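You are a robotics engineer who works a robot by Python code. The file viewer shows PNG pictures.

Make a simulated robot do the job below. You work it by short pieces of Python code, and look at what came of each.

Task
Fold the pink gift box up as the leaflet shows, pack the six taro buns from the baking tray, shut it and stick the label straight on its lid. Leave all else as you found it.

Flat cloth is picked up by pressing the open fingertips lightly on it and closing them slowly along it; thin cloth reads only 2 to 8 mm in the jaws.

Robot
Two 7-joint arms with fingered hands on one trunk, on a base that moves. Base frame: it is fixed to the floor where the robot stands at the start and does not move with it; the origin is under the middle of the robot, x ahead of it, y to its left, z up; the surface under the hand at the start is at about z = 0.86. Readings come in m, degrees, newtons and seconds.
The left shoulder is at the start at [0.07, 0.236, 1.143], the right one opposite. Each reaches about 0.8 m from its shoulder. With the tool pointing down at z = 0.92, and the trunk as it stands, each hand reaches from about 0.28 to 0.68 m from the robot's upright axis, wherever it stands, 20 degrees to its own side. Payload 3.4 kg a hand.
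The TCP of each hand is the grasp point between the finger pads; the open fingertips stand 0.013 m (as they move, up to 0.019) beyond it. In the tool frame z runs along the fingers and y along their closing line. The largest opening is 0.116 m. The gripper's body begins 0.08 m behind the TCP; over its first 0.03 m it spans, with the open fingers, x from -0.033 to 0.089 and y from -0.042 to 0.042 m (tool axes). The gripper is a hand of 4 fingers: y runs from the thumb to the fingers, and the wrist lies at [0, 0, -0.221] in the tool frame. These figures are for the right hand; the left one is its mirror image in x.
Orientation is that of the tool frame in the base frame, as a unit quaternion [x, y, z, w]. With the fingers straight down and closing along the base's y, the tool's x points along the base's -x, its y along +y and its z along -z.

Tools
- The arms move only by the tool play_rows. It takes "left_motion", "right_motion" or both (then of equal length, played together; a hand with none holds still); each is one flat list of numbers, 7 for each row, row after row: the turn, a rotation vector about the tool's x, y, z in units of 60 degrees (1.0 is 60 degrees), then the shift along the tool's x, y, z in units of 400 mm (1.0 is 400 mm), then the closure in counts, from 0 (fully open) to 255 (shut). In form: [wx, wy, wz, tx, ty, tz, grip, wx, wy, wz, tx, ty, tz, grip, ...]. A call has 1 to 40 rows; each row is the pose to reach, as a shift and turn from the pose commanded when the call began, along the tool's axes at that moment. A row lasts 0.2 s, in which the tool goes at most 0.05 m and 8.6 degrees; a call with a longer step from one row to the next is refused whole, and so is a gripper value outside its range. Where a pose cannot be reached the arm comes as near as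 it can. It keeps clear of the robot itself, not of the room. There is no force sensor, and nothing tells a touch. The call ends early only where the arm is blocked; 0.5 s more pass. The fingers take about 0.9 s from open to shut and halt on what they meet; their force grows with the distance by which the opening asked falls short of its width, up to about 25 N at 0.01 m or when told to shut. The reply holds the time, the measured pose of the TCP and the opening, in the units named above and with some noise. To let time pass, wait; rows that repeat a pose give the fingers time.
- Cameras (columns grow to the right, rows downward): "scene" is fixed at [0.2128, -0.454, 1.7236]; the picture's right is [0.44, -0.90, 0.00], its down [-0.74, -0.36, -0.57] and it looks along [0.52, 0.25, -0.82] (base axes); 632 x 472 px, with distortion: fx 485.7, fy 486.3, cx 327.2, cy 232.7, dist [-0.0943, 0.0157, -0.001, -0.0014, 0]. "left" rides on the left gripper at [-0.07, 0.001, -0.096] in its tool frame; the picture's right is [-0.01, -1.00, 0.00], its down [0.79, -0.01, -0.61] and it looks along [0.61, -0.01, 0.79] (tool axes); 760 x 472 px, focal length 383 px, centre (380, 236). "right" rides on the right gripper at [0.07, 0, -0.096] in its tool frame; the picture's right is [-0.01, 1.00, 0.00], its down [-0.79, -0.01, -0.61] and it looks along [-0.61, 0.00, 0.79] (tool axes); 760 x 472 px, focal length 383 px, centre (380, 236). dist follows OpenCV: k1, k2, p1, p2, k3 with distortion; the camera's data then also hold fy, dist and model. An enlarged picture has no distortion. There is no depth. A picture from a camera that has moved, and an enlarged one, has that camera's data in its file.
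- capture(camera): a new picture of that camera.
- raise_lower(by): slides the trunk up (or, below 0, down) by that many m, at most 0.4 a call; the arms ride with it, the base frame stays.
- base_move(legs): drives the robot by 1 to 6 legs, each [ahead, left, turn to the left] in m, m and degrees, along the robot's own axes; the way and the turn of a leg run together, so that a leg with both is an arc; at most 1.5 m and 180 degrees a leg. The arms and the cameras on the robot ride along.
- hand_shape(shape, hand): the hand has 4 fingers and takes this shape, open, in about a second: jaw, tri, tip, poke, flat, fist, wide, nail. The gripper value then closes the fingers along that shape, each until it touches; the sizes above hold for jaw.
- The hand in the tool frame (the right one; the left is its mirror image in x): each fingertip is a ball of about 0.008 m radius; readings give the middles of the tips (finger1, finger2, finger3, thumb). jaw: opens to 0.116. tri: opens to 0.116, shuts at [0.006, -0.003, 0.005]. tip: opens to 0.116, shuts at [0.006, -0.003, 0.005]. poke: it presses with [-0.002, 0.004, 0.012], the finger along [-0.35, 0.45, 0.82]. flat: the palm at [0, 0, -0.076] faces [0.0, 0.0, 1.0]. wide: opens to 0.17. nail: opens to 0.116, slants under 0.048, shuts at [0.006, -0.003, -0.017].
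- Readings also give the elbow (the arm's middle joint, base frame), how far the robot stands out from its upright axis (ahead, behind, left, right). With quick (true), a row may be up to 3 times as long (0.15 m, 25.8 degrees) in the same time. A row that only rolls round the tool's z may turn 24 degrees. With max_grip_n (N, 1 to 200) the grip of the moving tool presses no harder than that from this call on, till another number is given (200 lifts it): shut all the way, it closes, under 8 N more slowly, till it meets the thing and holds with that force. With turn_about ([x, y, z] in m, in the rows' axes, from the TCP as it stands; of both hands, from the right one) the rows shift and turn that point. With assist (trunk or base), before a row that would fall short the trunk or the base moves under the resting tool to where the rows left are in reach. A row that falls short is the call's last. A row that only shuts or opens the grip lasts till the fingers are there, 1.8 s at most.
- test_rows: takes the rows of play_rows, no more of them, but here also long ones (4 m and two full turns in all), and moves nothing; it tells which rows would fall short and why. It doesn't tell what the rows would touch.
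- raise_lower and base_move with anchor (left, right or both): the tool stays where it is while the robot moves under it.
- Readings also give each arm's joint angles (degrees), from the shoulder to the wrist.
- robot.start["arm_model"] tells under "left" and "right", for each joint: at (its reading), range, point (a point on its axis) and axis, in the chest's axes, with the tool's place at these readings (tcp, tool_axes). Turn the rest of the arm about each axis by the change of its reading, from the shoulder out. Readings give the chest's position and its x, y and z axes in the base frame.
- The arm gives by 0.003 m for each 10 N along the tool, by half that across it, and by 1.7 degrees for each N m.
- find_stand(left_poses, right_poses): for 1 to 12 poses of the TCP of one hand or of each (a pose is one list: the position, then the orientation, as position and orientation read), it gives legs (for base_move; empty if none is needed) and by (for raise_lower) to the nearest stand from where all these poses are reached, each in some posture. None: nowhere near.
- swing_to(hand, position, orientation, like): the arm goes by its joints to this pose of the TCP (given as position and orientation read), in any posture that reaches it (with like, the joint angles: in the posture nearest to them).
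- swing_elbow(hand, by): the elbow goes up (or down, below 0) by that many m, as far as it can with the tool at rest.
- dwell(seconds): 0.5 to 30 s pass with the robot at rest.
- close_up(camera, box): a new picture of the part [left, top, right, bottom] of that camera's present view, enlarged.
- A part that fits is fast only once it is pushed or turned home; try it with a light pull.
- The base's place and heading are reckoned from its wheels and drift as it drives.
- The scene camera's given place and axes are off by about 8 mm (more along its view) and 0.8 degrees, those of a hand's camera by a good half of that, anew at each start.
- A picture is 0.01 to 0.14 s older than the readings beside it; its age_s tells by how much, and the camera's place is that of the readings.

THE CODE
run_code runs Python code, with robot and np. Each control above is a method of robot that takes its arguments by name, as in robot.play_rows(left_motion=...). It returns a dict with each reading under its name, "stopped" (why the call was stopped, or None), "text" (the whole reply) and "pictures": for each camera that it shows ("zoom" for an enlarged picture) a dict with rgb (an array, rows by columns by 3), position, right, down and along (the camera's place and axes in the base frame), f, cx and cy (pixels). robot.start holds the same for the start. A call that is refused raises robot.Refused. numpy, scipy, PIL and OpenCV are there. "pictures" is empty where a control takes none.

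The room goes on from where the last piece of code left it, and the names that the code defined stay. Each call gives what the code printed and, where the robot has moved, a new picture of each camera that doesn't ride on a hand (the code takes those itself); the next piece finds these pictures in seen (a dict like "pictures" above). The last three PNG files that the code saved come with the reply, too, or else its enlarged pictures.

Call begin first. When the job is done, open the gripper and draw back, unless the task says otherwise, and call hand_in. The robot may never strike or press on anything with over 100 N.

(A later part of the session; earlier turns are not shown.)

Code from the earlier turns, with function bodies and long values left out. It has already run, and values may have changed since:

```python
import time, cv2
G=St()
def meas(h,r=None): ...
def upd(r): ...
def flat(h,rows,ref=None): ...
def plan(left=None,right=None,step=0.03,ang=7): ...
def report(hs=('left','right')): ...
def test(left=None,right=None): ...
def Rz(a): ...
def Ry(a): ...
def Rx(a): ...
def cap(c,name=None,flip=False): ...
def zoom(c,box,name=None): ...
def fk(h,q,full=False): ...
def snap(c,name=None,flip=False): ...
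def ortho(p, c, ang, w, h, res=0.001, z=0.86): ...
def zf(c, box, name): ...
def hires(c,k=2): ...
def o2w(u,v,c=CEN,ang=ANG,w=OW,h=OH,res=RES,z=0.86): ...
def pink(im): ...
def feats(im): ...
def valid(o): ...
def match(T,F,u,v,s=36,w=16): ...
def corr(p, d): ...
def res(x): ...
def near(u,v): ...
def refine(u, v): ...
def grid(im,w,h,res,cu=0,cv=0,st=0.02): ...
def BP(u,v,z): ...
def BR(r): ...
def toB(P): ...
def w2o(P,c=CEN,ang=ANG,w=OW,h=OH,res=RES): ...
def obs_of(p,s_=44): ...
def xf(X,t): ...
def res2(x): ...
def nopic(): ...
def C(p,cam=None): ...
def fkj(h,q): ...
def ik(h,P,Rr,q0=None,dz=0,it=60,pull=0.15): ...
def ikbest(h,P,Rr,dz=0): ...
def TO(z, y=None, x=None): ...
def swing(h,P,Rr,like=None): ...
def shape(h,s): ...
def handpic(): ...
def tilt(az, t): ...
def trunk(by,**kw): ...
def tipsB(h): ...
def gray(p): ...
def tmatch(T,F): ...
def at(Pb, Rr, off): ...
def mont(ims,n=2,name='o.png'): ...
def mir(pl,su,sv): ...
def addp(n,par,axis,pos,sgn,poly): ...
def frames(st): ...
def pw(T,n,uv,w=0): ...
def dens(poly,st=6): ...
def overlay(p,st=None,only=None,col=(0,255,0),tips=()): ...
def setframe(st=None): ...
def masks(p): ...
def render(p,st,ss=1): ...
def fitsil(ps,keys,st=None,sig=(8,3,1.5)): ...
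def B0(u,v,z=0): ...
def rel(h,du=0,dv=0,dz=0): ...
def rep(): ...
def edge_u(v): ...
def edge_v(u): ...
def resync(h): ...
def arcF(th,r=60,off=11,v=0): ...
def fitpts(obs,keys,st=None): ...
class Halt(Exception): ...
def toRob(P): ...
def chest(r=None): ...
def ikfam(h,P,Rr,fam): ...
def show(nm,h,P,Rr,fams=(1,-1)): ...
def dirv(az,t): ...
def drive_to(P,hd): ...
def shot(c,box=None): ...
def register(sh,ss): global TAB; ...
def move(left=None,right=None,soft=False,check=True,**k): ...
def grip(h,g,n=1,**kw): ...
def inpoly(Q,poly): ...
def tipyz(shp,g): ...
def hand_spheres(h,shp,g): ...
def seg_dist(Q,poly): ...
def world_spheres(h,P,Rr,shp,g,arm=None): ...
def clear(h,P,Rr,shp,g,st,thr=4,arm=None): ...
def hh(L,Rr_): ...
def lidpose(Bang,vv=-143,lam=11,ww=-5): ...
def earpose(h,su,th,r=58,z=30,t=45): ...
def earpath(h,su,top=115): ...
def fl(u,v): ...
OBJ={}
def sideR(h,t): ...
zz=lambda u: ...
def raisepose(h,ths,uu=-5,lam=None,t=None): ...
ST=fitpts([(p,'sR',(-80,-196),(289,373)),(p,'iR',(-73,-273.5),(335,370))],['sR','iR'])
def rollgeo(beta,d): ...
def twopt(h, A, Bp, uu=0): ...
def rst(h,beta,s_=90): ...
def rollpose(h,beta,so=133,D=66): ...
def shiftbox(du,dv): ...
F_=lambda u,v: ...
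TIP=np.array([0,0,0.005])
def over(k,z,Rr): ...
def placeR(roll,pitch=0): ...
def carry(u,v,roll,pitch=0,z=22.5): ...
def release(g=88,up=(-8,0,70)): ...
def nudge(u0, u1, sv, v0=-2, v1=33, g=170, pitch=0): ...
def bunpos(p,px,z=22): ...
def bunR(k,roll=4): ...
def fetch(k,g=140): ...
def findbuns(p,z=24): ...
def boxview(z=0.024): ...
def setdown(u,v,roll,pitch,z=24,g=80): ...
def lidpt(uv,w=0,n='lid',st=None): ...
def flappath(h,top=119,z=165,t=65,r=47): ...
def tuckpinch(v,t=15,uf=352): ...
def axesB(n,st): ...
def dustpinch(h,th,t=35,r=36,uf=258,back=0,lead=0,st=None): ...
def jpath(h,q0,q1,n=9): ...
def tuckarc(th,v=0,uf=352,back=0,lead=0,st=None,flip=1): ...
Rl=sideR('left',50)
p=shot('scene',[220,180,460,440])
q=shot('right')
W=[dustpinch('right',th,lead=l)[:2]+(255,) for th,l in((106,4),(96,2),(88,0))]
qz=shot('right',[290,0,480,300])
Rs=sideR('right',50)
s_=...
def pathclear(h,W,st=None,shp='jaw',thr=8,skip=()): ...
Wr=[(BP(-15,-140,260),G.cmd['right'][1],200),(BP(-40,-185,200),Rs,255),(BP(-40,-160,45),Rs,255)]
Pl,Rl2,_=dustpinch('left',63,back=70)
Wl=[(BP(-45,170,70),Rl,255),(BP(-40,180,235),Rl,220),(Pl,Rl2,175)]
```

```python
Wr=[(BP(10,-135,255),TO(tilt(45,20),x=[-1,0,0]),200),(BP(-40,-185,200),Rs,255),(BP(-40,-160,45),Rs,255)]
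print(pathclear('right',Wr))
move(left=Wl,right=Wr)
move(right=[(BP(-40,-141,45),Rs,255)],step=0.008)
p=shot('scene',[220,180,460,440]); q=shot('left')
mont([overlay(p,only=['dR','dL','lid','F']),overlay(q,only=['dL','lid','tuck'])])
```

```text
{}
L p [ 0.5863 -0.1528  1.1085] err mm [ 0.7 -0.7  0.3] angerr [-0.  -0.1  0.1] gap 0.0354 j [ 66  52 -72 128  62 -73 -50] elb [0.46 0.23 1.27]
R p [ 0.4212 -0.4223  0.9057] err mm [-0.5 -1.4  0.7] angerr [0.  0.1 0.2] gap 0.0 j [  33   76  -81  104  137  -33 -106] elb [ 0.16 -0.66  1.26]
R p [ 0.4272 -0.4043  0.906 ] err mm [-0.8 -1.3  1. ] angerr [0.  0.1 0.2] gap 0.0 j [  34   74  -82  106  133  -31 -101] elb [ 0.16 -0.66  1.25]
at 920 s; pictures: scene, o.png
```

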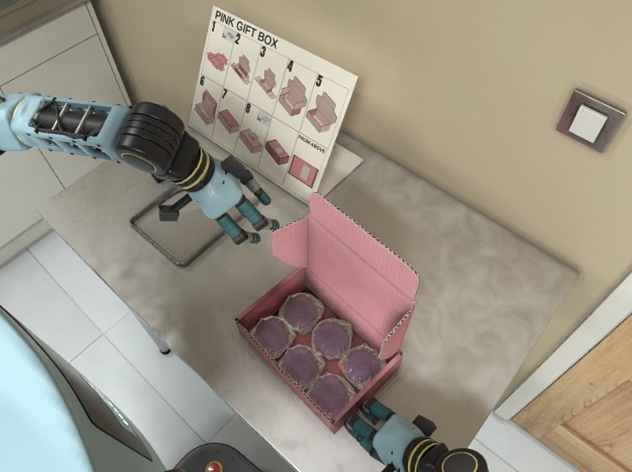

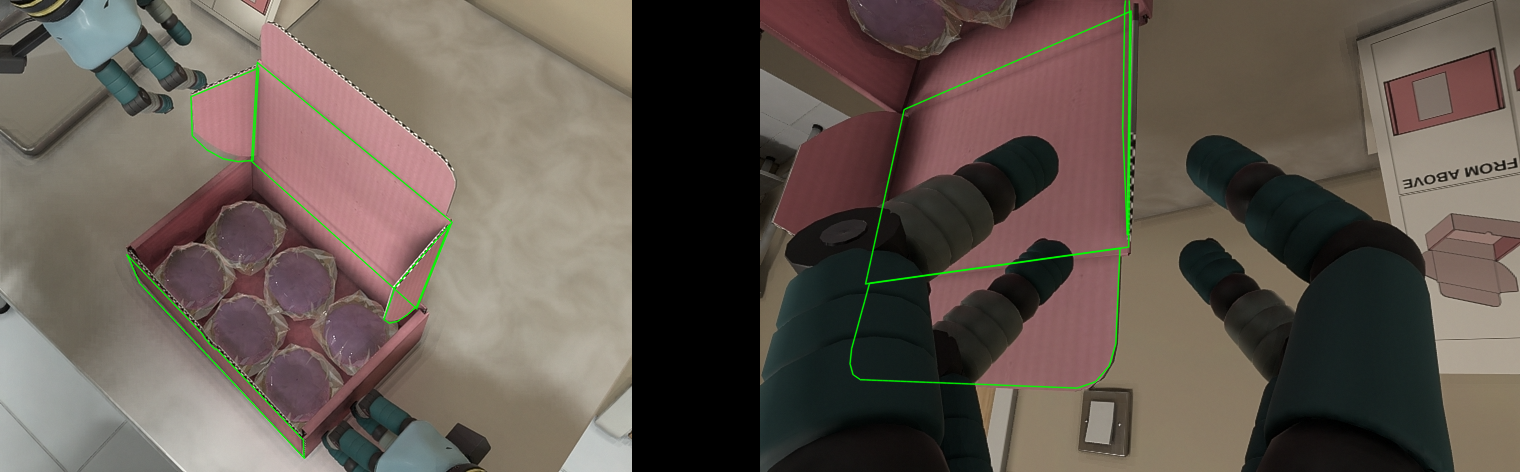

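```python
move(left=[dustpinch('left',62)[:2]+(175,)],step=0.02,quiet=True)
grip('left',235); grip('left',255,1)
W=[dustpinch('left',th,lead=l)[:2]+(255,) for th,l in((68,2),(76,4),(84,6),(92,6),(100,6),(107,6),(113,6))]
move(left=W,ang=4)
upd(robot.dwell(seconds=2.5))
p1=shot('scene',[220,180,460,440]); q1=shot('left'); s1=dict(ST); s1['dL']=113
W=[dustpinch('left',th,lead=l)[:2]+(255,) for th,l in((104,4),(95,2),(87,0))]
move(left=W,ang=4); grip('left',180,2)
move(left=[dustpinch('left',86,back=55)[:2]+(180,)],step=0.02)
p=shot('scene',[220,180,460,440]); qz=shot('left',[290,0,480,300]); s_=dict(ST); s_['dL']=86
mont([overlay(p1,s1,only=['dL','lid','F']),overlay(q1,s1,only=['dL','lid']),overlay(p,s_,only=['dL','lid','F']),overlay(qz,s_,only=['dL','lid','tuck'])])
```

```text
L p [ 0.5971 -0.21    1.0481] err mm [1.3 0.  0.5] angerr [ 0.1  0.2 -0.2] gap 0.0102 j [  61   15  -78  104   34 -108    6] elb [0.49 0.07 1.2 ]
L p [ 0.5985 -0.1922  1.0486] err mm [-0.1  0.3  0.7] angerr [0.1 0.  0.3] gap 0.0099 j [ 61  34 -78 118  39 -86 -21] elb [0.48 0.15 1.22]
L p [ 0.5764 -0.1812  1.0963] err mm [ 2.1 -0.2  0.4] angerr [ 0.1 -0.2 -0.1] gap 0.0351 j [ 64  36 -75 127  45 -92 -20] elb [0.48 0.17 1.24]
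at 935 s; pictures: scene, o.png
```

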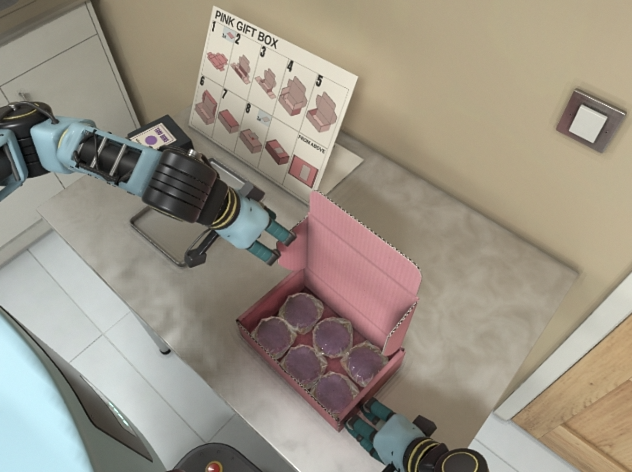

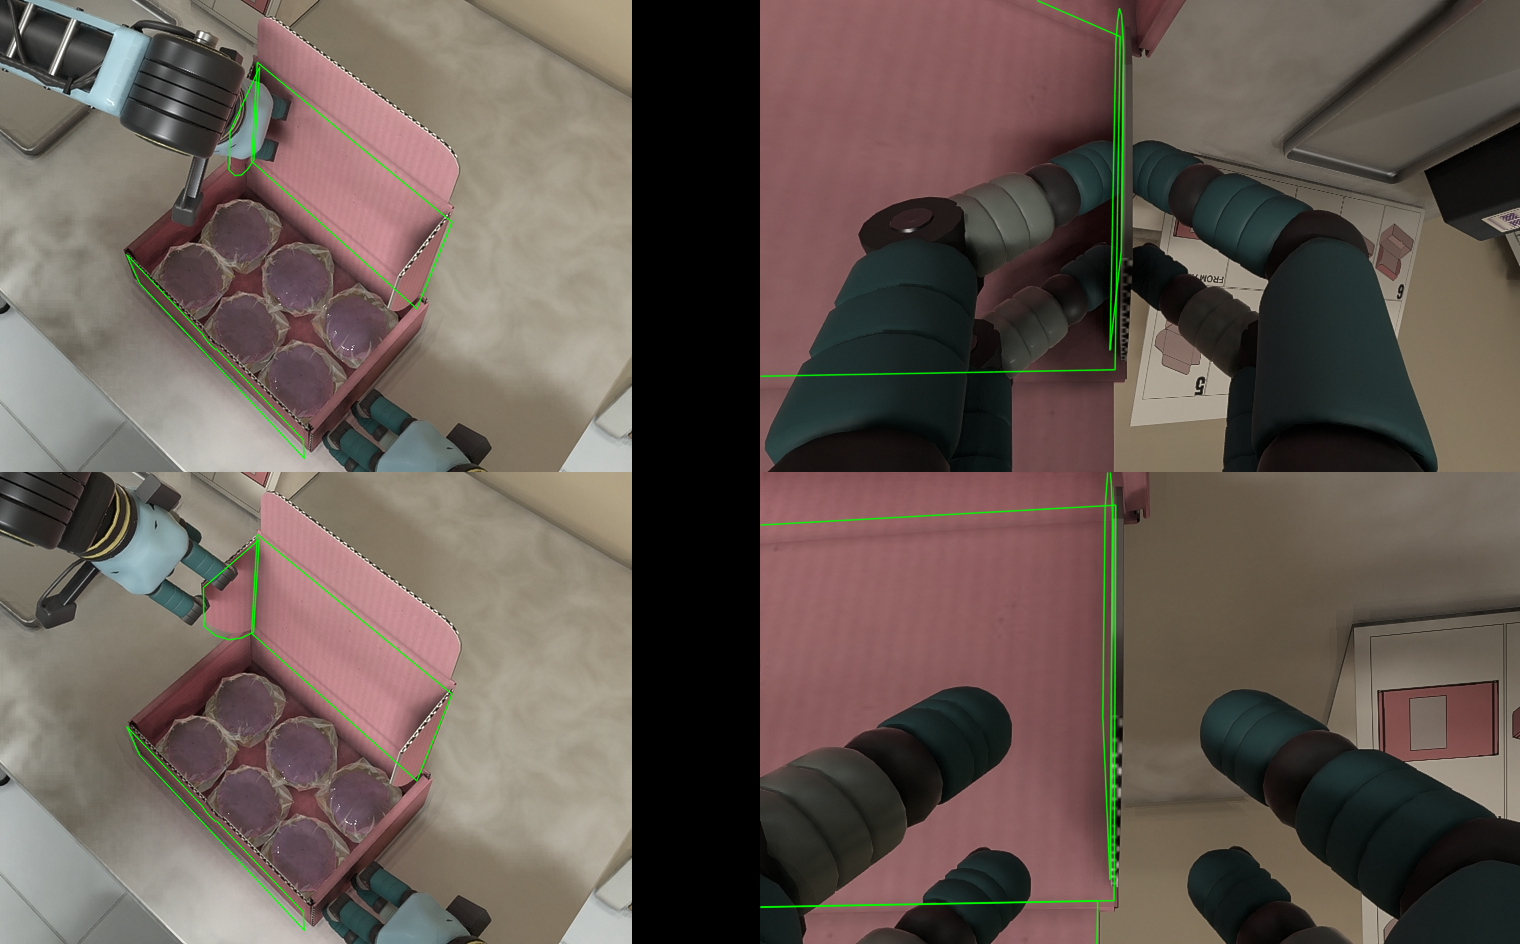

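```python
move(right=[(BP(-40,-175,60),Rs,255),(BP(-40,-200,120),Rs,255)],quiet=True)
pa=shot('scene',[225,180,385,300]); pb=shot('scene',[310,250,470,370]); pc=shot('scene',[280,330,440,450]); pd=shot('scene',[215,260,375,380])
mont([pa,pb,pc,pd])
```

```text
at 938 s; pictures: scene, o.png
```

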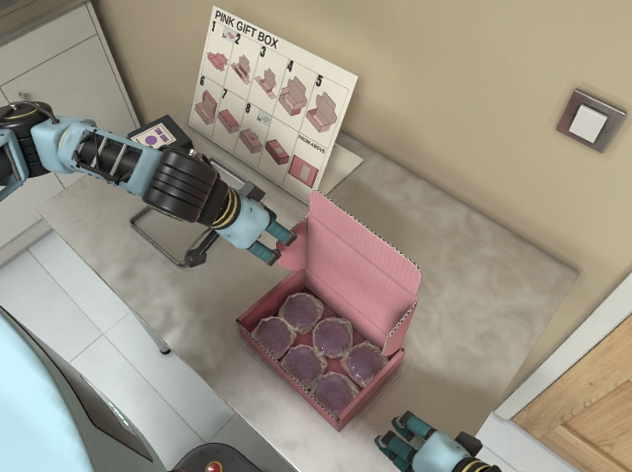

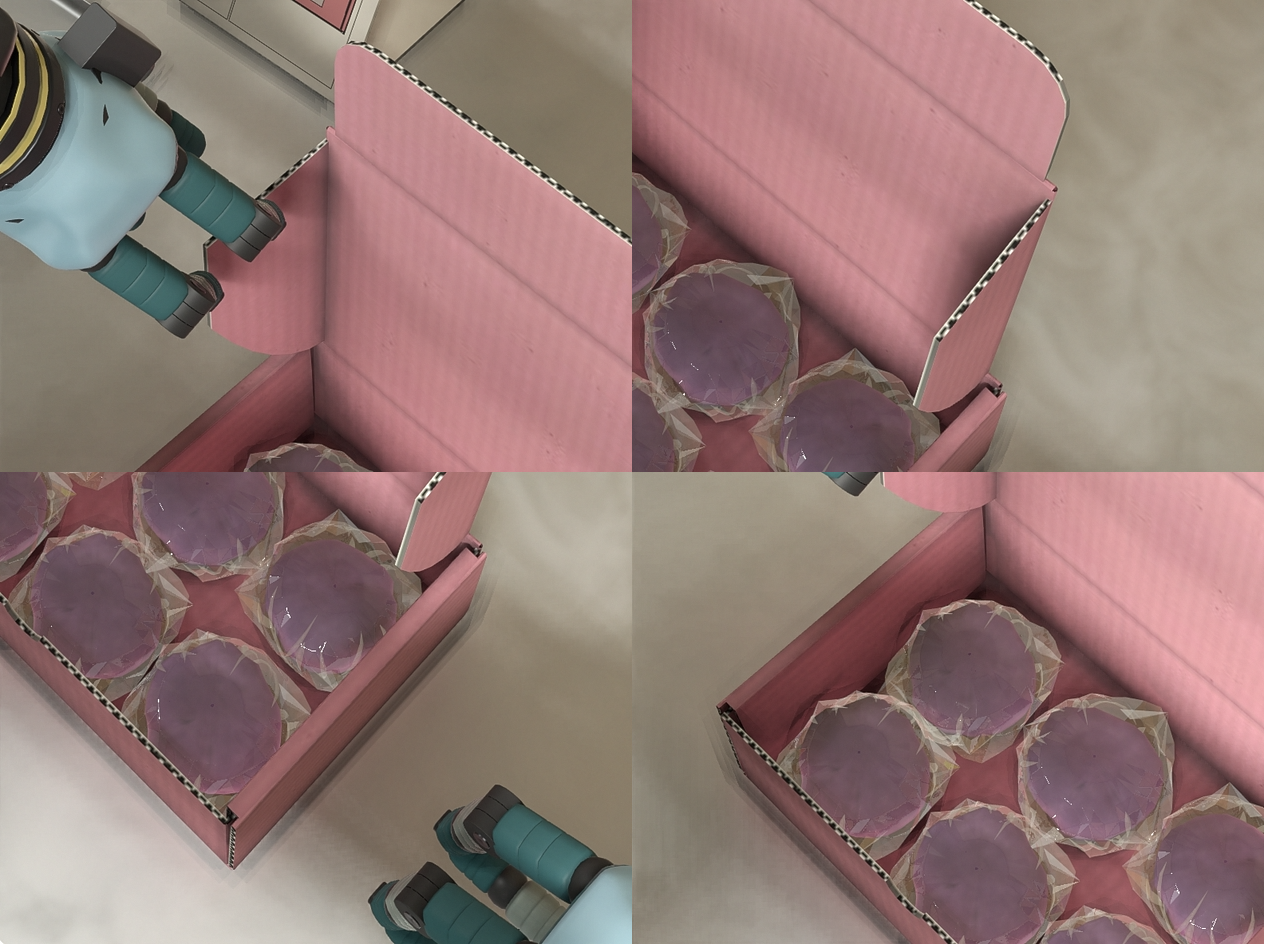

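```python
ob=[(pa,'lid',[(305,112)],(329,127)),(pa,'dL',[(277,175)],(206,246)),(pa,'dL',[(218,175)],(211,325)),(pa,'tuck',[(372,-87),(372,87)],(500,144)),
(pb,'lid',[(305,-112)],(423,190)),(pb,'dR',[(277,-175)],(305,339)),(pb,'dR',[(218,-175)],(286,403)),(pb,'tuck',[(372,-87),(372,87)],(360,17)),(pb,'B',[(151,-120)],(367,386)),
(pc,'F',[(-151,-120)],(229,349)),(pc,'F',[(-79,-120)],(230,393)),(pc,'tR',[(-76,-199)],(236,339)),(pc,'tR',[(76,-199)],(479,81)),
(pd,'F',[(-151,120)],(92,241)),(pd,'F',[(-79,120)],(110,303)),(pd,'tL',[(-76,199)],(95,233))]
st=dict(ST); st['dL']=86
st=fitpts(ob,['x','y','a','F','B','lid','dL','dR','tuck','sR','sL'],st)
qz=shot('left',[290,0,480,300]); p=shot('scene',[220,180,460,440])
mont([overlay(p,st,only=['dL','dR','lid','F','tuck','tL','tR']),overlay(qz,st,only=['dL','lid','tuck','tL']),qz],2)
```

```text
{'x': 518.9, 'y': -284.6, 'a': -17.9, 'F': 89.3, 'B': 87.9, 'lid': -2.0, 'dL': 84.1, 'dR': 89.2, 'tuck': 1.6, 'sR': 89.6, 'sL': 89.6} [-1.4  0.1 -0.6 -1.3 -0.7  2.6 -0.1  1.4 -0.6  1.3 -2.  -1.9  2.7  0.1  2.3 -1.1  0.5  0.  -1.8 -2.3  0.9  3.1 -4.5  0.6 -1.7 -1.4  5.2  0.7  0.9 -0.9]
at 938 s; pictures: o.png
```

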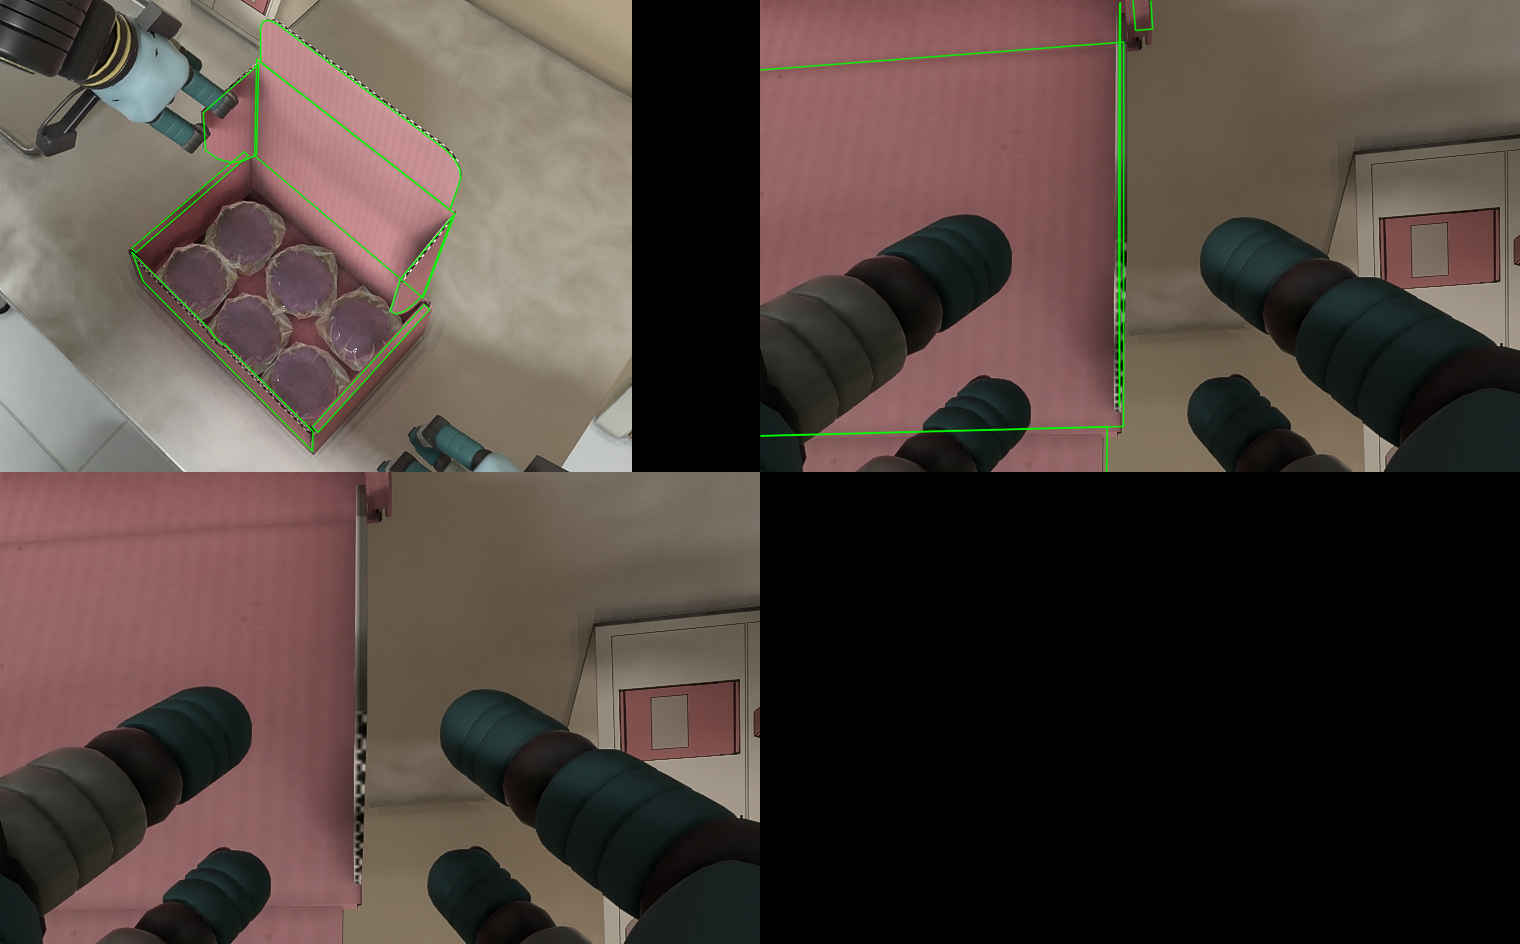

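```python
ST.update(st); setframe()
a=zoom('left',[500,90,650,190]); b=zoom('scene',[260,125,330,200]); c=zoom('scene',[215,95,300,180])
mont([np.asarray(a['rgb'])[::-1,::-1],b,c],2)
```

```text
at 938 s; pictures: o.png
```

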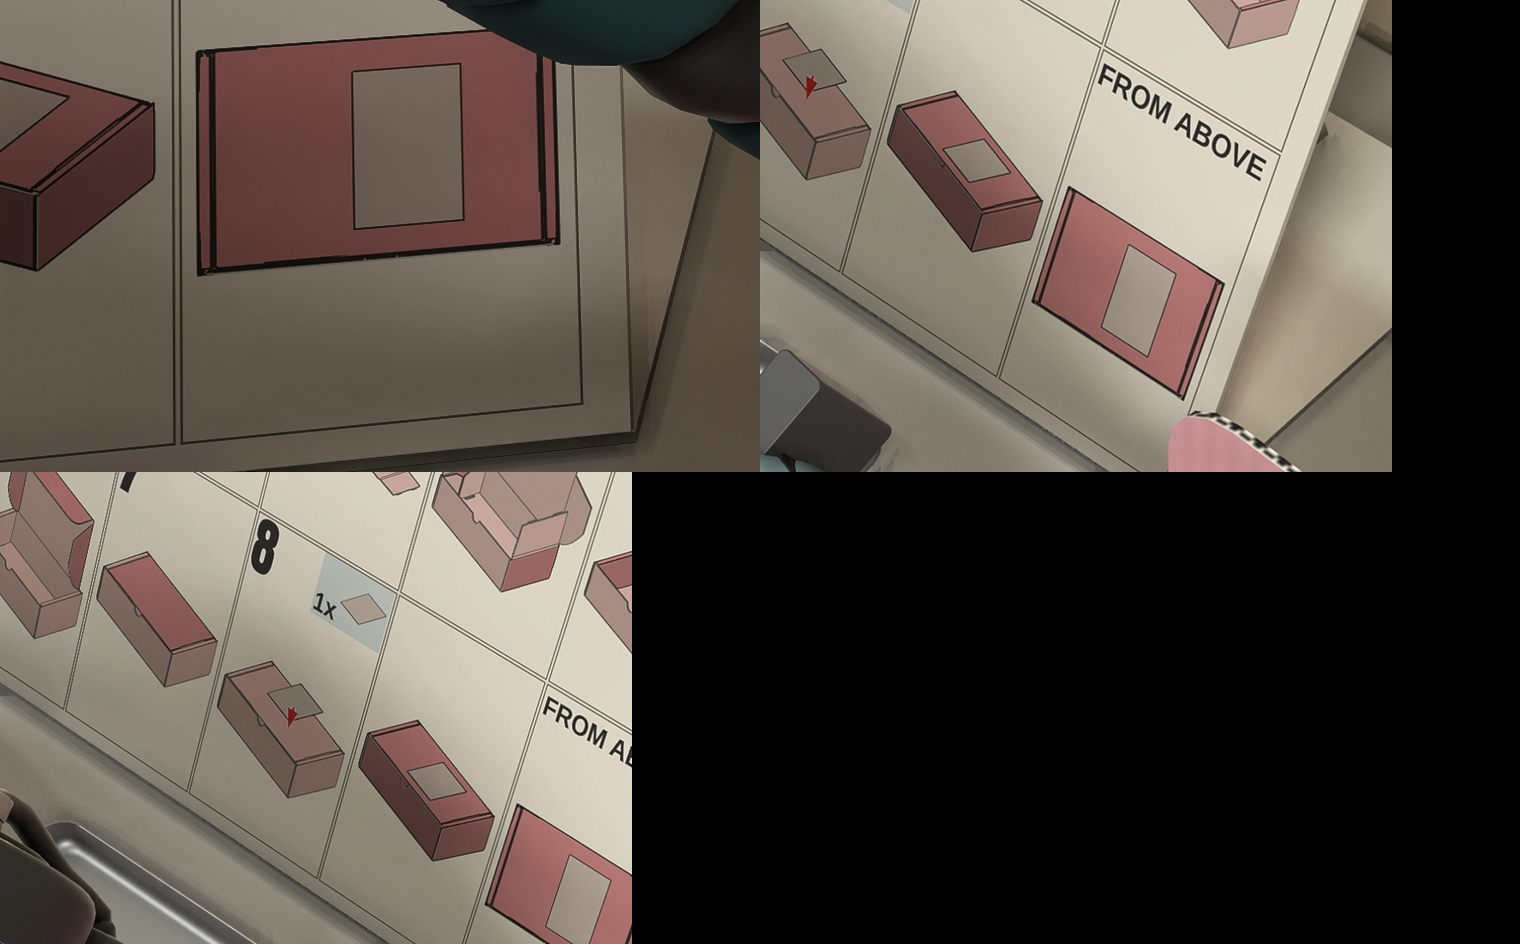

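```python
src=np.float32([(310,187),(464,284),(424,399),(272,301)]); 
for Wd,Hd in[(250,161)]:
    Hm=cv2.getPerspectiveTransform(src,np.float32([(-Wd/2,Hd/2),(Wd/2,Hd/2),(Wd/2,-Hd/2),(-Wd/2,-Hd/2)]))
    L=cv2.perspectiveTransform(np.float32([[(369,244),(416,274),(388,357),(341,327)]]),Hm)[0]; print(np.round(L,1),L.mean(0))
S=np.array([[2.6,0,380],[0,-2.6,236],[0,0,1.]])
im=cv2.warpPerspective(np.asarray(b['rgb']).astype(np.uint8),S@Hm,(760,472),flags=cv2.INTER_CUBIC)
ar=np.ascontiguousarray(np.asarray(a['rgb']).astype(np.uint8)[::-1,::-1])
src2=np.float32([(196,50),(555,25),(560,244),(197,276)]); H2=cv2.getPerspectiveTransform(src2,np.float32([(-Wd/2,Hd/2),(Wd/2,Hd/2),(Wd/2,-Hd/2),(-Wd/2,-Hd/2)]))
L=cv2.perspectiveTransform(np.float32([[(352,72),(461,63),(464,220),(354,229)]]),H2)[0]; print(np.round(L,1),L.mean(0))
mont([im,cv2.warpPerspective(ar,S@H2,(760,472),flags=cv2.INTER_CUBIC)])
```

```text
[[-19.2  57.7]
 [ 57.2  57.3]
 [ 57.9 -58.8]
 [-19.  -59. ]] [19.2151 -0.6817]
[[-18.5  56.6]
 [ 57.7  57.4]
 [ 57.8 -57.1]
 [-18.4 -56.8]] [19.6466  0.0067]
at 938 s; pictures: o.png
```

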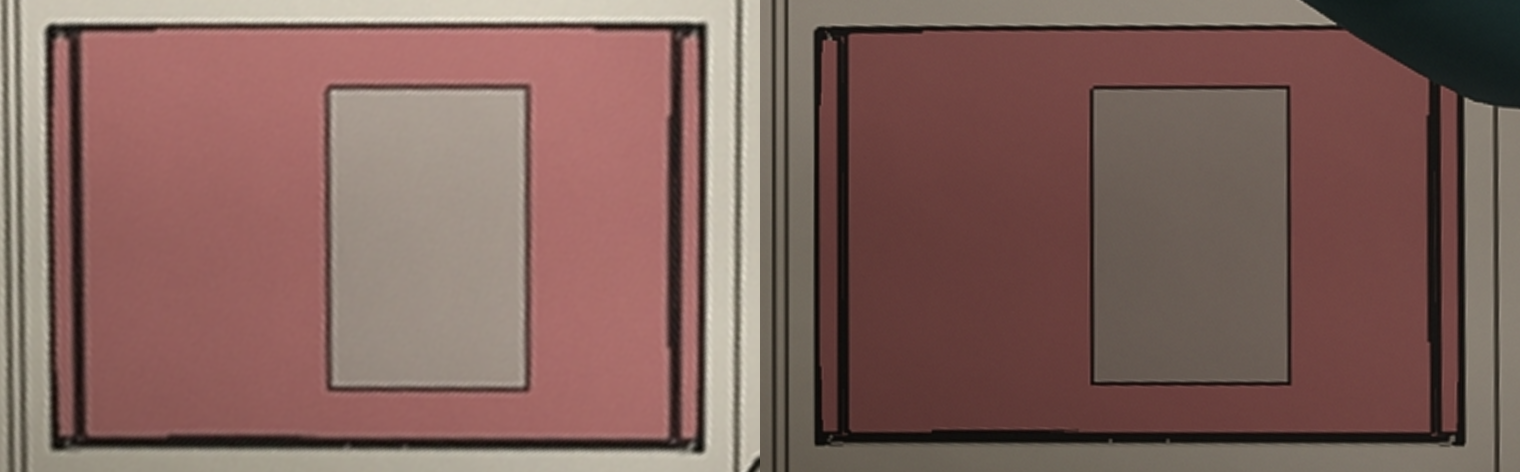

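```python
LABEL_UV=(0.0,-19.4)
print(toB(chest()[0]),{k:np.round(toB(OBJ[k])) for k in('leafBR','leafTR','leafBL','trayFR','trayNR')})
for th,back,lead in[(2,50,15),(2,0,15),(30,0,12),(60,0,10),(90,0,8),(65,0,0),(65,45,0)]:
    P,Rr,s_=tuckarc(th,v=20,back=back,lead=lead); show((th,back,np.round(toB(P))),'right',P,Rr); print('     ',{k:v for k,v in clear('right',P,Rr,'jaw',255 if back==0 else 170,s_,thr=10).items() if not k.startswith('tuck:tip')})
Rb=TO(tilt(-110,55),x=[-1,0,0])
for Pb in[(130,180,200),(130,70,45),(112,65,45),(108,65,45)]:
    show(Pb,'left',BP(*Pb),Rb); print(clear('left',BP(*Pb),Rb,'jaw',255,ST,thr=15))
report()
```

```text
[-410.2786    8.4175  471.6   ] {'leafBR': array([214., 235.,  21.]), 'leafTR': array([365., 249., 268.]), 'leafBL': array([199., 657.,   7.]), 'trayFR': array([171., 328.,  15.]), 'trayNR': array([-65., 314.,  15.])}
(2, 50, array([ 82.,  20., 328.]))  | [103  24 -92  97 -91  89  79] m25 | [ 101   24  -91   97   88  -90 -101] m24
      {}
(2, 0, array([ 93.,  20., 279.]))  | [ 95  24 -92  96 -98  87  78] m27 | [  94   24  -91   96   81  -88 -102] m27
      {}
(30, 0, array([ 69.,  20., 273.]))  | [  99   26 -103  119 -124   86  104] m25 | [  96   26 -100  119   54  -88  -78] m25
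      {}
(60, 0, array([ 49.,  20., 255.]))  | [ 108    6 -128  126 -147   97  139] m17 | [  95   14 -119  126   22 -104  -53] m11
      {}
(90, 0, array([ 41.,  20., 230.]))  | [ -26   -8  -37  111 -113  -37  -91] m14 | [ 31  24 -89 111 -62 -95 -89] m20
      {}
(65, 0, array([ 47.,  20., 252.]))  | [ 107   10 -124  127 -145   95  134] m17 | [  95   17 -117  127   27 -101  -56] m14
      {}
(65, 45, array([  8.,  20., 274.]))  | [ 109    8 -120  133 -139  101  138] m11 | [ 109    8 -120  133   41 -101  -43] m11
      {}
(130, 180, 200)  | X 14mm | X 13mm
{}
(130, 70, 45)  | X 63mm | X 67mm
{}
(112, 65, 45)  | X 47mm | X 50mm
{'B:tip-x': 2, 'B:tip+x': 3, 'B:dist-x': 4, 'lid:dist-x': 6, 'lid:knuckle-x': 8, 'lid:prox-x': 10, 'eBL:knuckle+x': 12, 'eBL:prox+x': 13, 'sL:knuckle+x': 14, 'sL:prox+x': 14}
(108, 65, 45)  | X 43mm | X 47mm
{'B:tip-x': -2, 'B:tip+x': -1, 'B:dist-x': 0, 'lid:dist-x': 2, 'lid:knuckle-x': 4, 'lid:prox-x': 6, 'eBL:knuckle+x': 8, 'eBL:prox+x': 9, 'eBL:dist+x': 12, 'dL:prox-x': 14, 'dL:palm': 15, 'sL:prox+x': 10, 'sL:knuckle+x': 10, 'sL:dist+x': 15, 'iL:knuckle+x': 13, 'iL:dist+x': 15}
L p [ 0.575  -0.1811  1.0963] err mm [ 0.7 -0.1  0.4] angerr [ 0.2 -0.1 -0. ] gap 0.0351 j [ 65  36 -75 127  45 -92 -20] elb [0.48 0.16 1.24]
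R p [ 0.4079 -0.4598  0.9789] err mm [-0.6 -1.1 -1.1] angerr [0.  0.1 0.2] gap 0.0 j [  34   90  -76  114  141  -40 -104] elb [ 0.12 -0.67  1.31]
at 938 s; pictures: none, as the robot has not moved
```

```python
for dz in(0,0.08,-0.08):
  for v in(-20,10):
    q=[100,24,-91,97,88,-90,-101]; out=[]
    for th in range(0,96,10):
        P,Rr,_=tuckarc(th,v=v,lead=15-th/12); q,e,m,pts=ik('right',P,Rr,q,dz=dz); out.append((th,int(m),round(e*1000)))
    print(dz,v,out,np.round(q),np.round(toB(pts[3])))
Rw=TO(tilt(-90,15),y=[0,1,0])
for Rw in(TO(tilt(-90,15),y=[0,1,0]),TO(tilt(-90,15),y=[0,-1,0])):
    P=at((-35,119.5,60),Rw,TIP); show('wall','left',P,Rw); print(clear('left',P,Rw,'jaw',190,ST,thr=12), np.round(toB(P+Rw.apply([-0.07,0,-0.096]))))
    for th in(0,45,90): print(hh((P,Rw,'jaw',235),tuckarc(th,v=0,lead=10)[:2]+('jaw',255)))
```

```text
0 -20 [(0, 31, 0), (10, 33, 0), (20, 25, 0), (30, 18, 0), (40, 13, 0), (50, 11, 0), (60, 9, 0), (70, 11, 0), (80, 19, 0), (90, 26, 0)] [  9.  28. -68. 117. -74. -78. -93.] [-254. -316.  223.]
0 10 [(0, 31, 0), (10, 33, 0), (20, 30, 0), (30, 23, 0), (40, 18, 0), (50, 16, 0), (60, 11, 0), (70, 2, 0), (80, 18, 0), (90, 31, 0)] [ 14.  23. -73. 113. -72. -81. -94.] [-234. -290.  220.]
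0.08 -20 [(0, 35, 0), (10, 35, 0), (20, 28, 0), (30, 22, 0), (40, 19, 0), (50, 18, 0), (60, 20, 0), (70, 26, 0), (80, 33, 0), (90, 41, 0)] [  5.  24. -67. 101. -83. -74. -79.] [-273. -300.  293.]
0.08 10 [(0, 35, 0), (10, 35, 0), (20, 32, 0), (30, 27, 0), (40, 23, 0), (50, 16, 0), (60, 16, 0), (70, 27, 0), (80, 36, 0), (90, 40, 0)] [  6.  19. -68.  97. -83. -75. -81.] [-269. -273.  287.]
-0.08 -20 [(0, 26, 0), (10, 30, 0), (20, 27, 0), (30, 19, 0), (40, 12, 0), (50, 7, 0), (60, 5, 0), (70, 5, 0), (80, 7, 0), (90, 0, 4)] [ 118.  -15. -145.  130.   35. -115.  -14.] [ -88. -103.  495.]
-0.08 10 [(0, 27, 0), (10, 30, 0), (20, 31, 0), (30, 24, 0), (40, 17, 0), (50, 13, 0), (60, 10, 0), (70, 10, 0), (80, 7, 0), (90, 0, 4)] [ 116.  -16. -141.  125.   35. -115.  -19.] [-87. -97. 486.]
wall  | [  62   40  -93  106 -110   63  -29] m38 | [ 36  35 -62 106  56 -81 141] m30
{'dL:cam': 9, 'sL:tip+x': 9, 'sL:tip+o': 9, 'tL:tip-o': 12, 'tL:tip-x': 12, 'iL:tip-o': 10, 'iL:tip-x': 10} [ 35. 146. 158.]
(124, 'wrist', 'knuckle+o')
(94, 'wrist', 'palm')
(75, 'palm', 'palm')
wall  | [  43   37  -71  106 -119   76  144] m27 | [ 63  40 -94 106  71 -62 -29] m38
{'sL:tip-o': 9, 'sL:tip-x': 9, 'tL:tip+x': 12, 'tL:tip+o': 12, 'iL:tip+x': 10, 'iL:tip+o': 10} [-105.  146.  158.]
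(124, 'wrist', 'knuckle+o')
(94, 'wrist', 'palm')
(75, 'palm', 'palm')
at 938 s; pictures: none, as the robot has not moved
```

```python
trunk(0.08); report()
Rw=TO(tilt(-90,15),y=[0,-1,0])
Wl=[(BP(-10,140,290),Rw,190),(at((-35,119.5,60),Rw,TIP)+Rw.apply([0,0,-0.045]),Rw,190)]
Pt,Rt,_=tuckarc(2,v=0,back=55,lead=15)
Wr=[(BP(-10,-190,350),TO(tilt(40,25),x=[-1,-1,0]),170),(Pt,Rt,170)]
print(pathclear('left',Wl),pathclear('right',Wr))
move(left=Wl,right=Wr)
p=shot('scene',[220,180,460,440]); q=shot('left'); r=shot('right')
mont([overlay(p,only=['dL','lid','F']),overlay(q,only=['tL','F','dL']),overlay(r,only=['lid','tuck'])])
```

```text
L p [ 0.5754 -0.1805  1.1758] err mm [ 1.1  0.5 -0.1] angerr [ 0.2 -0.1 -0. ] gap 0.0351 j [ 65  36 -75 127  46 -92 -20] elb [0.49 0.16 1.32]
R p [ 0.4085 -0.4594  1.0574] err mm [-0.  -0.7 -2.6] angerr [0.  0.1 0.2] gap 0.0 j [  39   91  -80  114  140  -40 -104] elb [ 0.12 -0.67  1.39]
chest [-409.3329    8.0924  550.4   ]
L p [ 0.5754 -0.1805  1.1758] err mm [ 1.1  0.5 -0.1] angerr [ 0.2 -0.1 -0. ] gap 0.0351 j [ 65  36 -75 127  46 -92 -20] elb [0.49 0.16 1.32]
R p [ 0.4085 -0.4594  1.0574] err mm [-0.  -0.7 -2.6] angerr [0.  0.1 0.2] gap 0.0 j [  39   91  -80  114  140  -40 -104] elb [ 0.12 -0.67  1.39]
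{} {}
L p [ 0.5285 -0.1463  0.9704] err mm [2.2 1.5 2.1] angerr [ 0.1 -0.1 -0.1] gap 0.03 j [ 43  39 -75 102  60 -69 -38] elb [0.43 0.19 1.25]
R p [ 0.5955 -0.31    1.1899] err mm [-0.2 -0.6 -2.5] angerr [-0.2  0.1 -0.1] gap 0.0392 j [  74   27  -72  103   64 -100 -103] elb [ 0.37 -0.54  1.35]
at 944 s; pictures: scene, o.png
```

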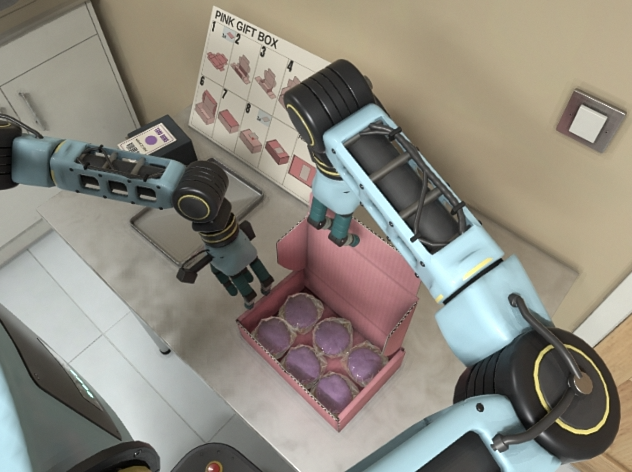

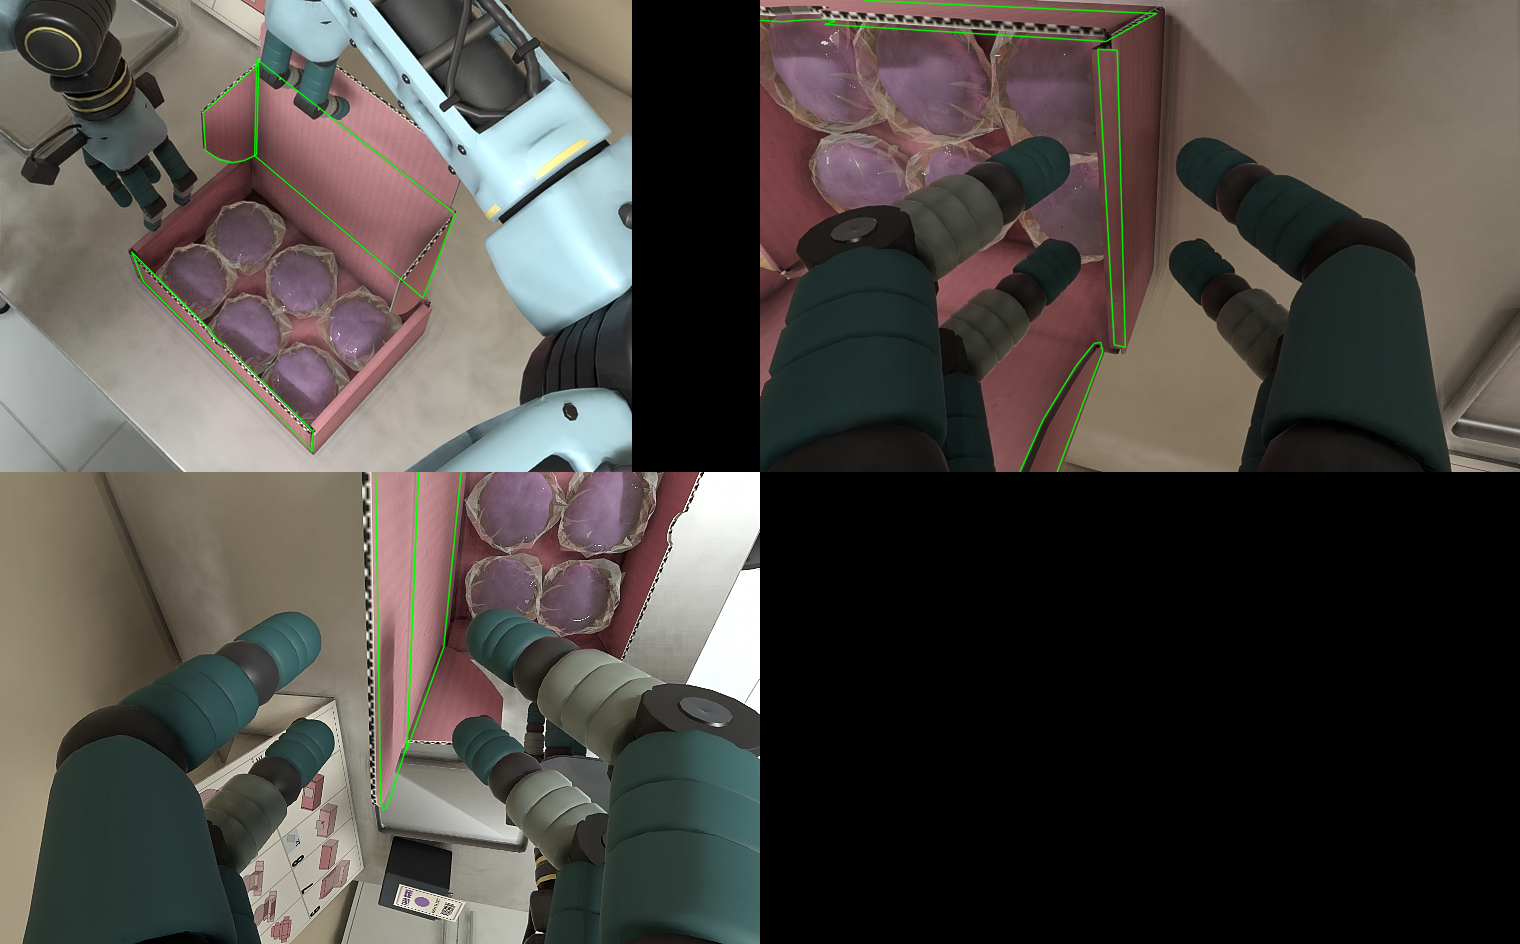

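```python
Pw=at((-35,119.5,62),Rw,TIP)
move(left=[(Pw,Rw,190)],step=0.015)
grip('left',255,2,max_grip_n=10); report(['left'])
Pt,Rt,_=tuckarc(2,v=0,lead=8)
move(right=[(Pt,Rt,170)],step=0.015)
ARC=[tuckarc(th,v=0,lead=8)[:2]+(255,) for th in(10,20,30,40,50,60,70,80,89)]
print(test(right=[w[:2] for w in ARC])[:400])
p=shot('scene',[220,180,460,440]); q=shot('left'); r=shot('right')
mont([overlay(p,only=['dL','lid','F']),overlay(q,only=['tL','F','dL']),overlay(r,only=['lid','tuck'])])
```

```text
L p [ 0.5243 -0.1573  0.9263] err mm [ 1.5  1.6 -0.5] angerr [ 0.1 -0.   0. ] gap 0.03 j [ 41  34 -79  94  58 -64 -39] elb [0.43 0.17 1.23]
L p [ 0.5248 -0.1577  0.9262] err mm [ 2.   1.2 -0.6] angerr [ 0.1 -0.1 -0.1] gap 0.0064 j [ 41  34 -79  94  58 -64 -39] elb [0.43 0.17 1.23]
R p [ 0.6083 -0.3125  1.137 ] err mm [ 0.3  0.9 -1.9] angerr [ 0.  -0.  -0.1] gap 0.0392 j [  70   24  -74   92   66  -95 -110] elb [ 0.38 -0.53  1.33]
every row is in reach
right fingertips at the last pose, as now bent (base frame): [[0.557, -0.317, 1.062], [0.569, -0.281, 1.062], [0.566, -0.28, 1.116], [0.555, -0.316, 1.117]]
at 950 s; pictures: scene, o.png
```

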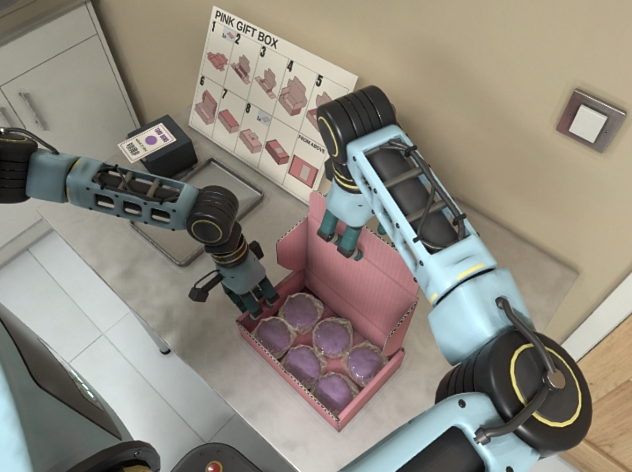

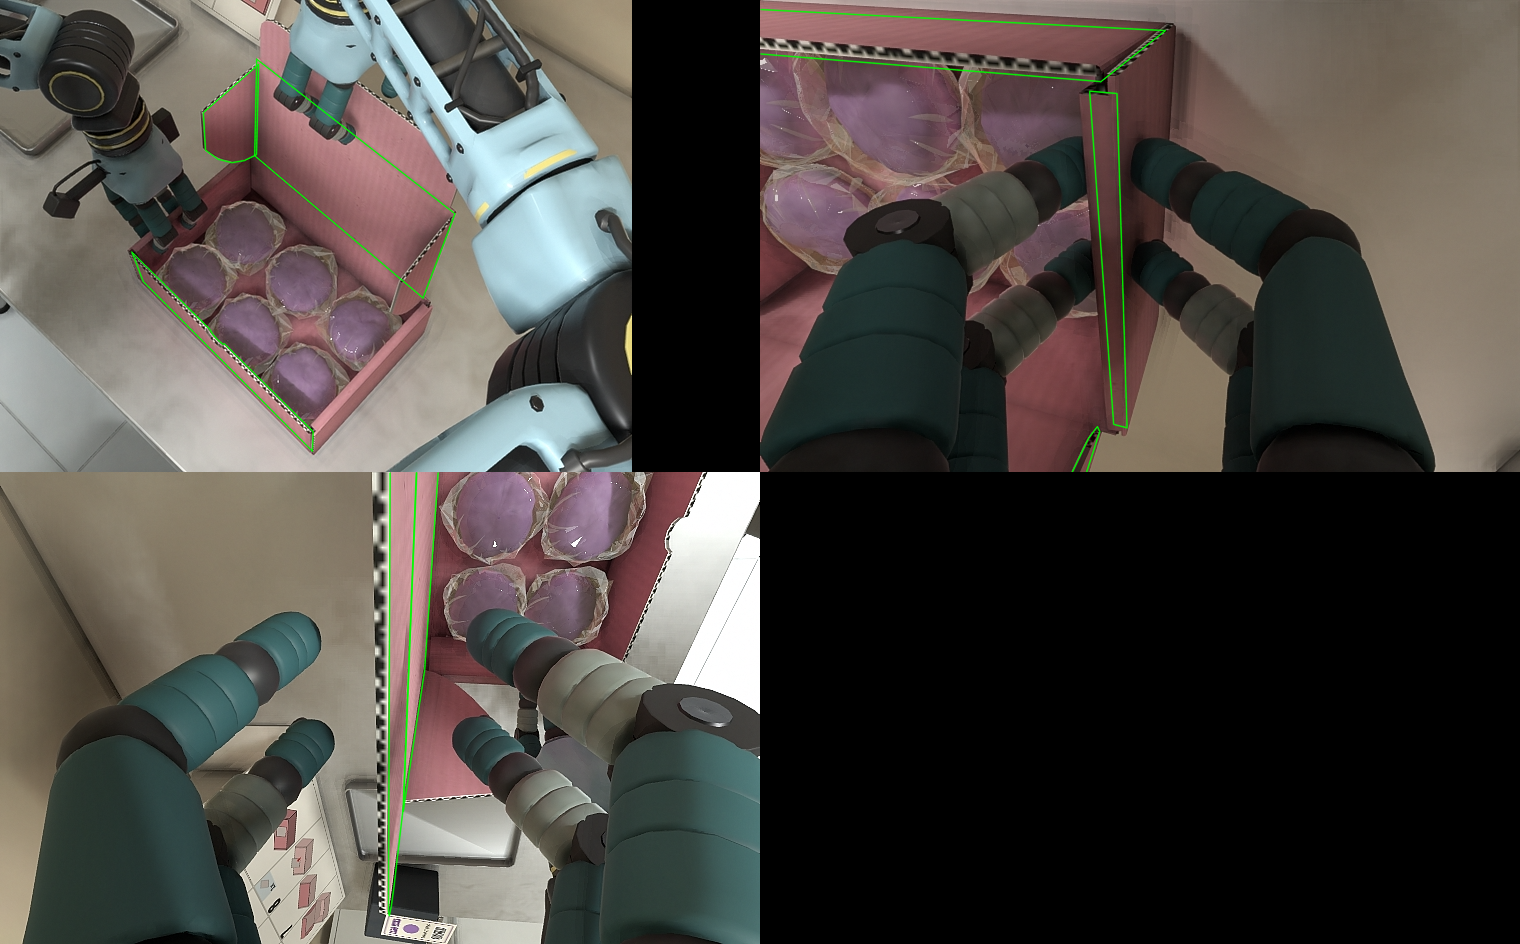

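```python
grip('right',235); grip('right',255,1)
move(right=ARC[:5],ang=4)
s_=dict(ST); s_['tuck']=50
p=shot('scene',[220,180,460,440]); r=shot('right')
mont([overlay(p,s_,only=['dL','lid','F','tuck']),overlay(r,s_,only=['lid','tuck','dL'])])
```

```text
R p [ 0.5699 -0.3001  1.1275] err mm [-1.   1.3  4.9] angerr [ 0.3 -0.1  0.3] gap 0.01 j [ 64  30 -98 124   6 -98 -78] elb [ 0.35 -0.55  1.3 ]
at 956 s; pictures: scene, o.png
```

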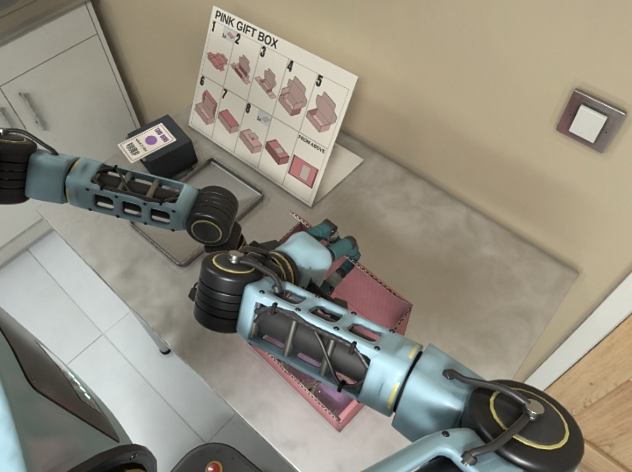

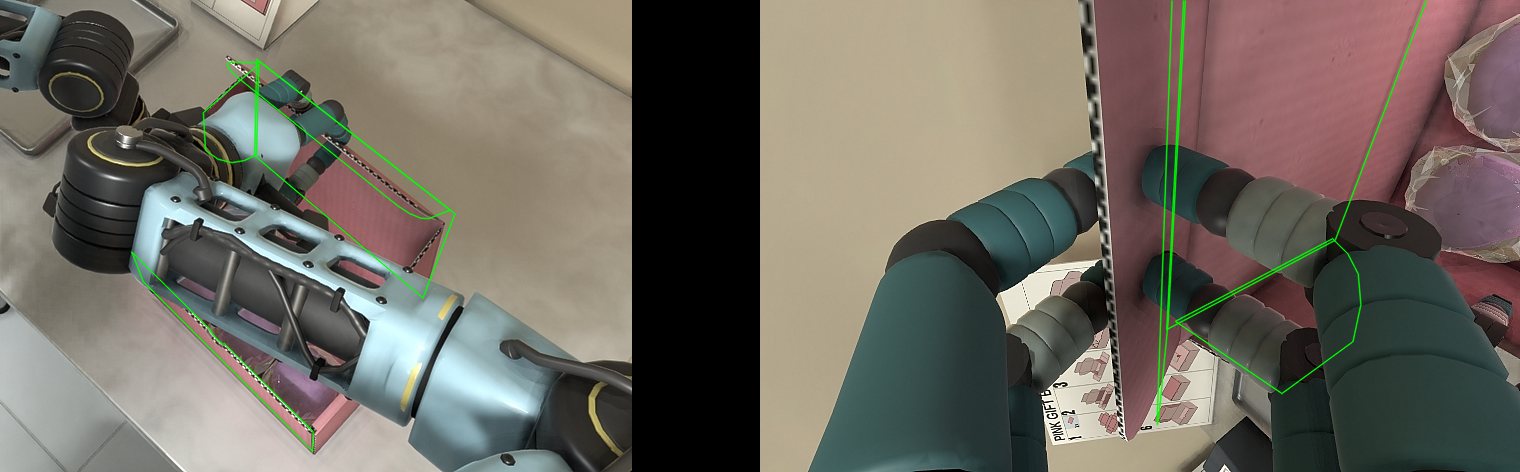

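```python
report()
ob=[(r,'tuck',[(372,-87),(372,87)],(327,10)),(r,'tuck',[(372,-87),(372,87)],(358,400)),(r,'tuck',[(305,-87),(305,87)],(445,20)),(r,'tuck',[(305,-87),(305,87)],(441,150)),
(p,'tuck',[(372,-87),(372,87)],(240,67)),(p,'tuck',[(372,-87),(372,87)],(390,189)),(p,'lid',[(305,-112)],(444,220))]
st=fitpts(ob,['lid','tuck'],s_)
mont([overlay(p,st,only=['dL','lid','F','tuck','dR']),overlay(r,st,only=['lid','tuck','dL'])])
T=frames(st); P,Rr=meas('right'); print(np.linalg.inv(T['tuck'][0])@(P+Rr.apply(TIP)-T['tuck'][1]))
```

```text
L p [ 0.5245 -0.1581  0.9264] err mm [ 1.7  0.8 -0.4] angerr [ 0.1 -0.2 -0.1] gap 0.0067 j [ 41  34 -79  94  58 -64 -39] elb [0.43 0.16 1.23]
R p [ 0.5699 -0.3001  1.1275] err mm [-1.   1.3  4.9] angerr [ 0.3 -0.1  0.3] gap 0.01 j [ 64  30 -98 124   6 -98 -78] elb [ 0.35 -0.55  1.3 ]
{'lid': 3.2, 'tuck': 26.6} [ 1.7  1.   3.6 -3.8 -2.8 -5.4  0.9  3.2]
[347.9034   0.9632   1.6671]
at 956 s; pictures: o.png
```

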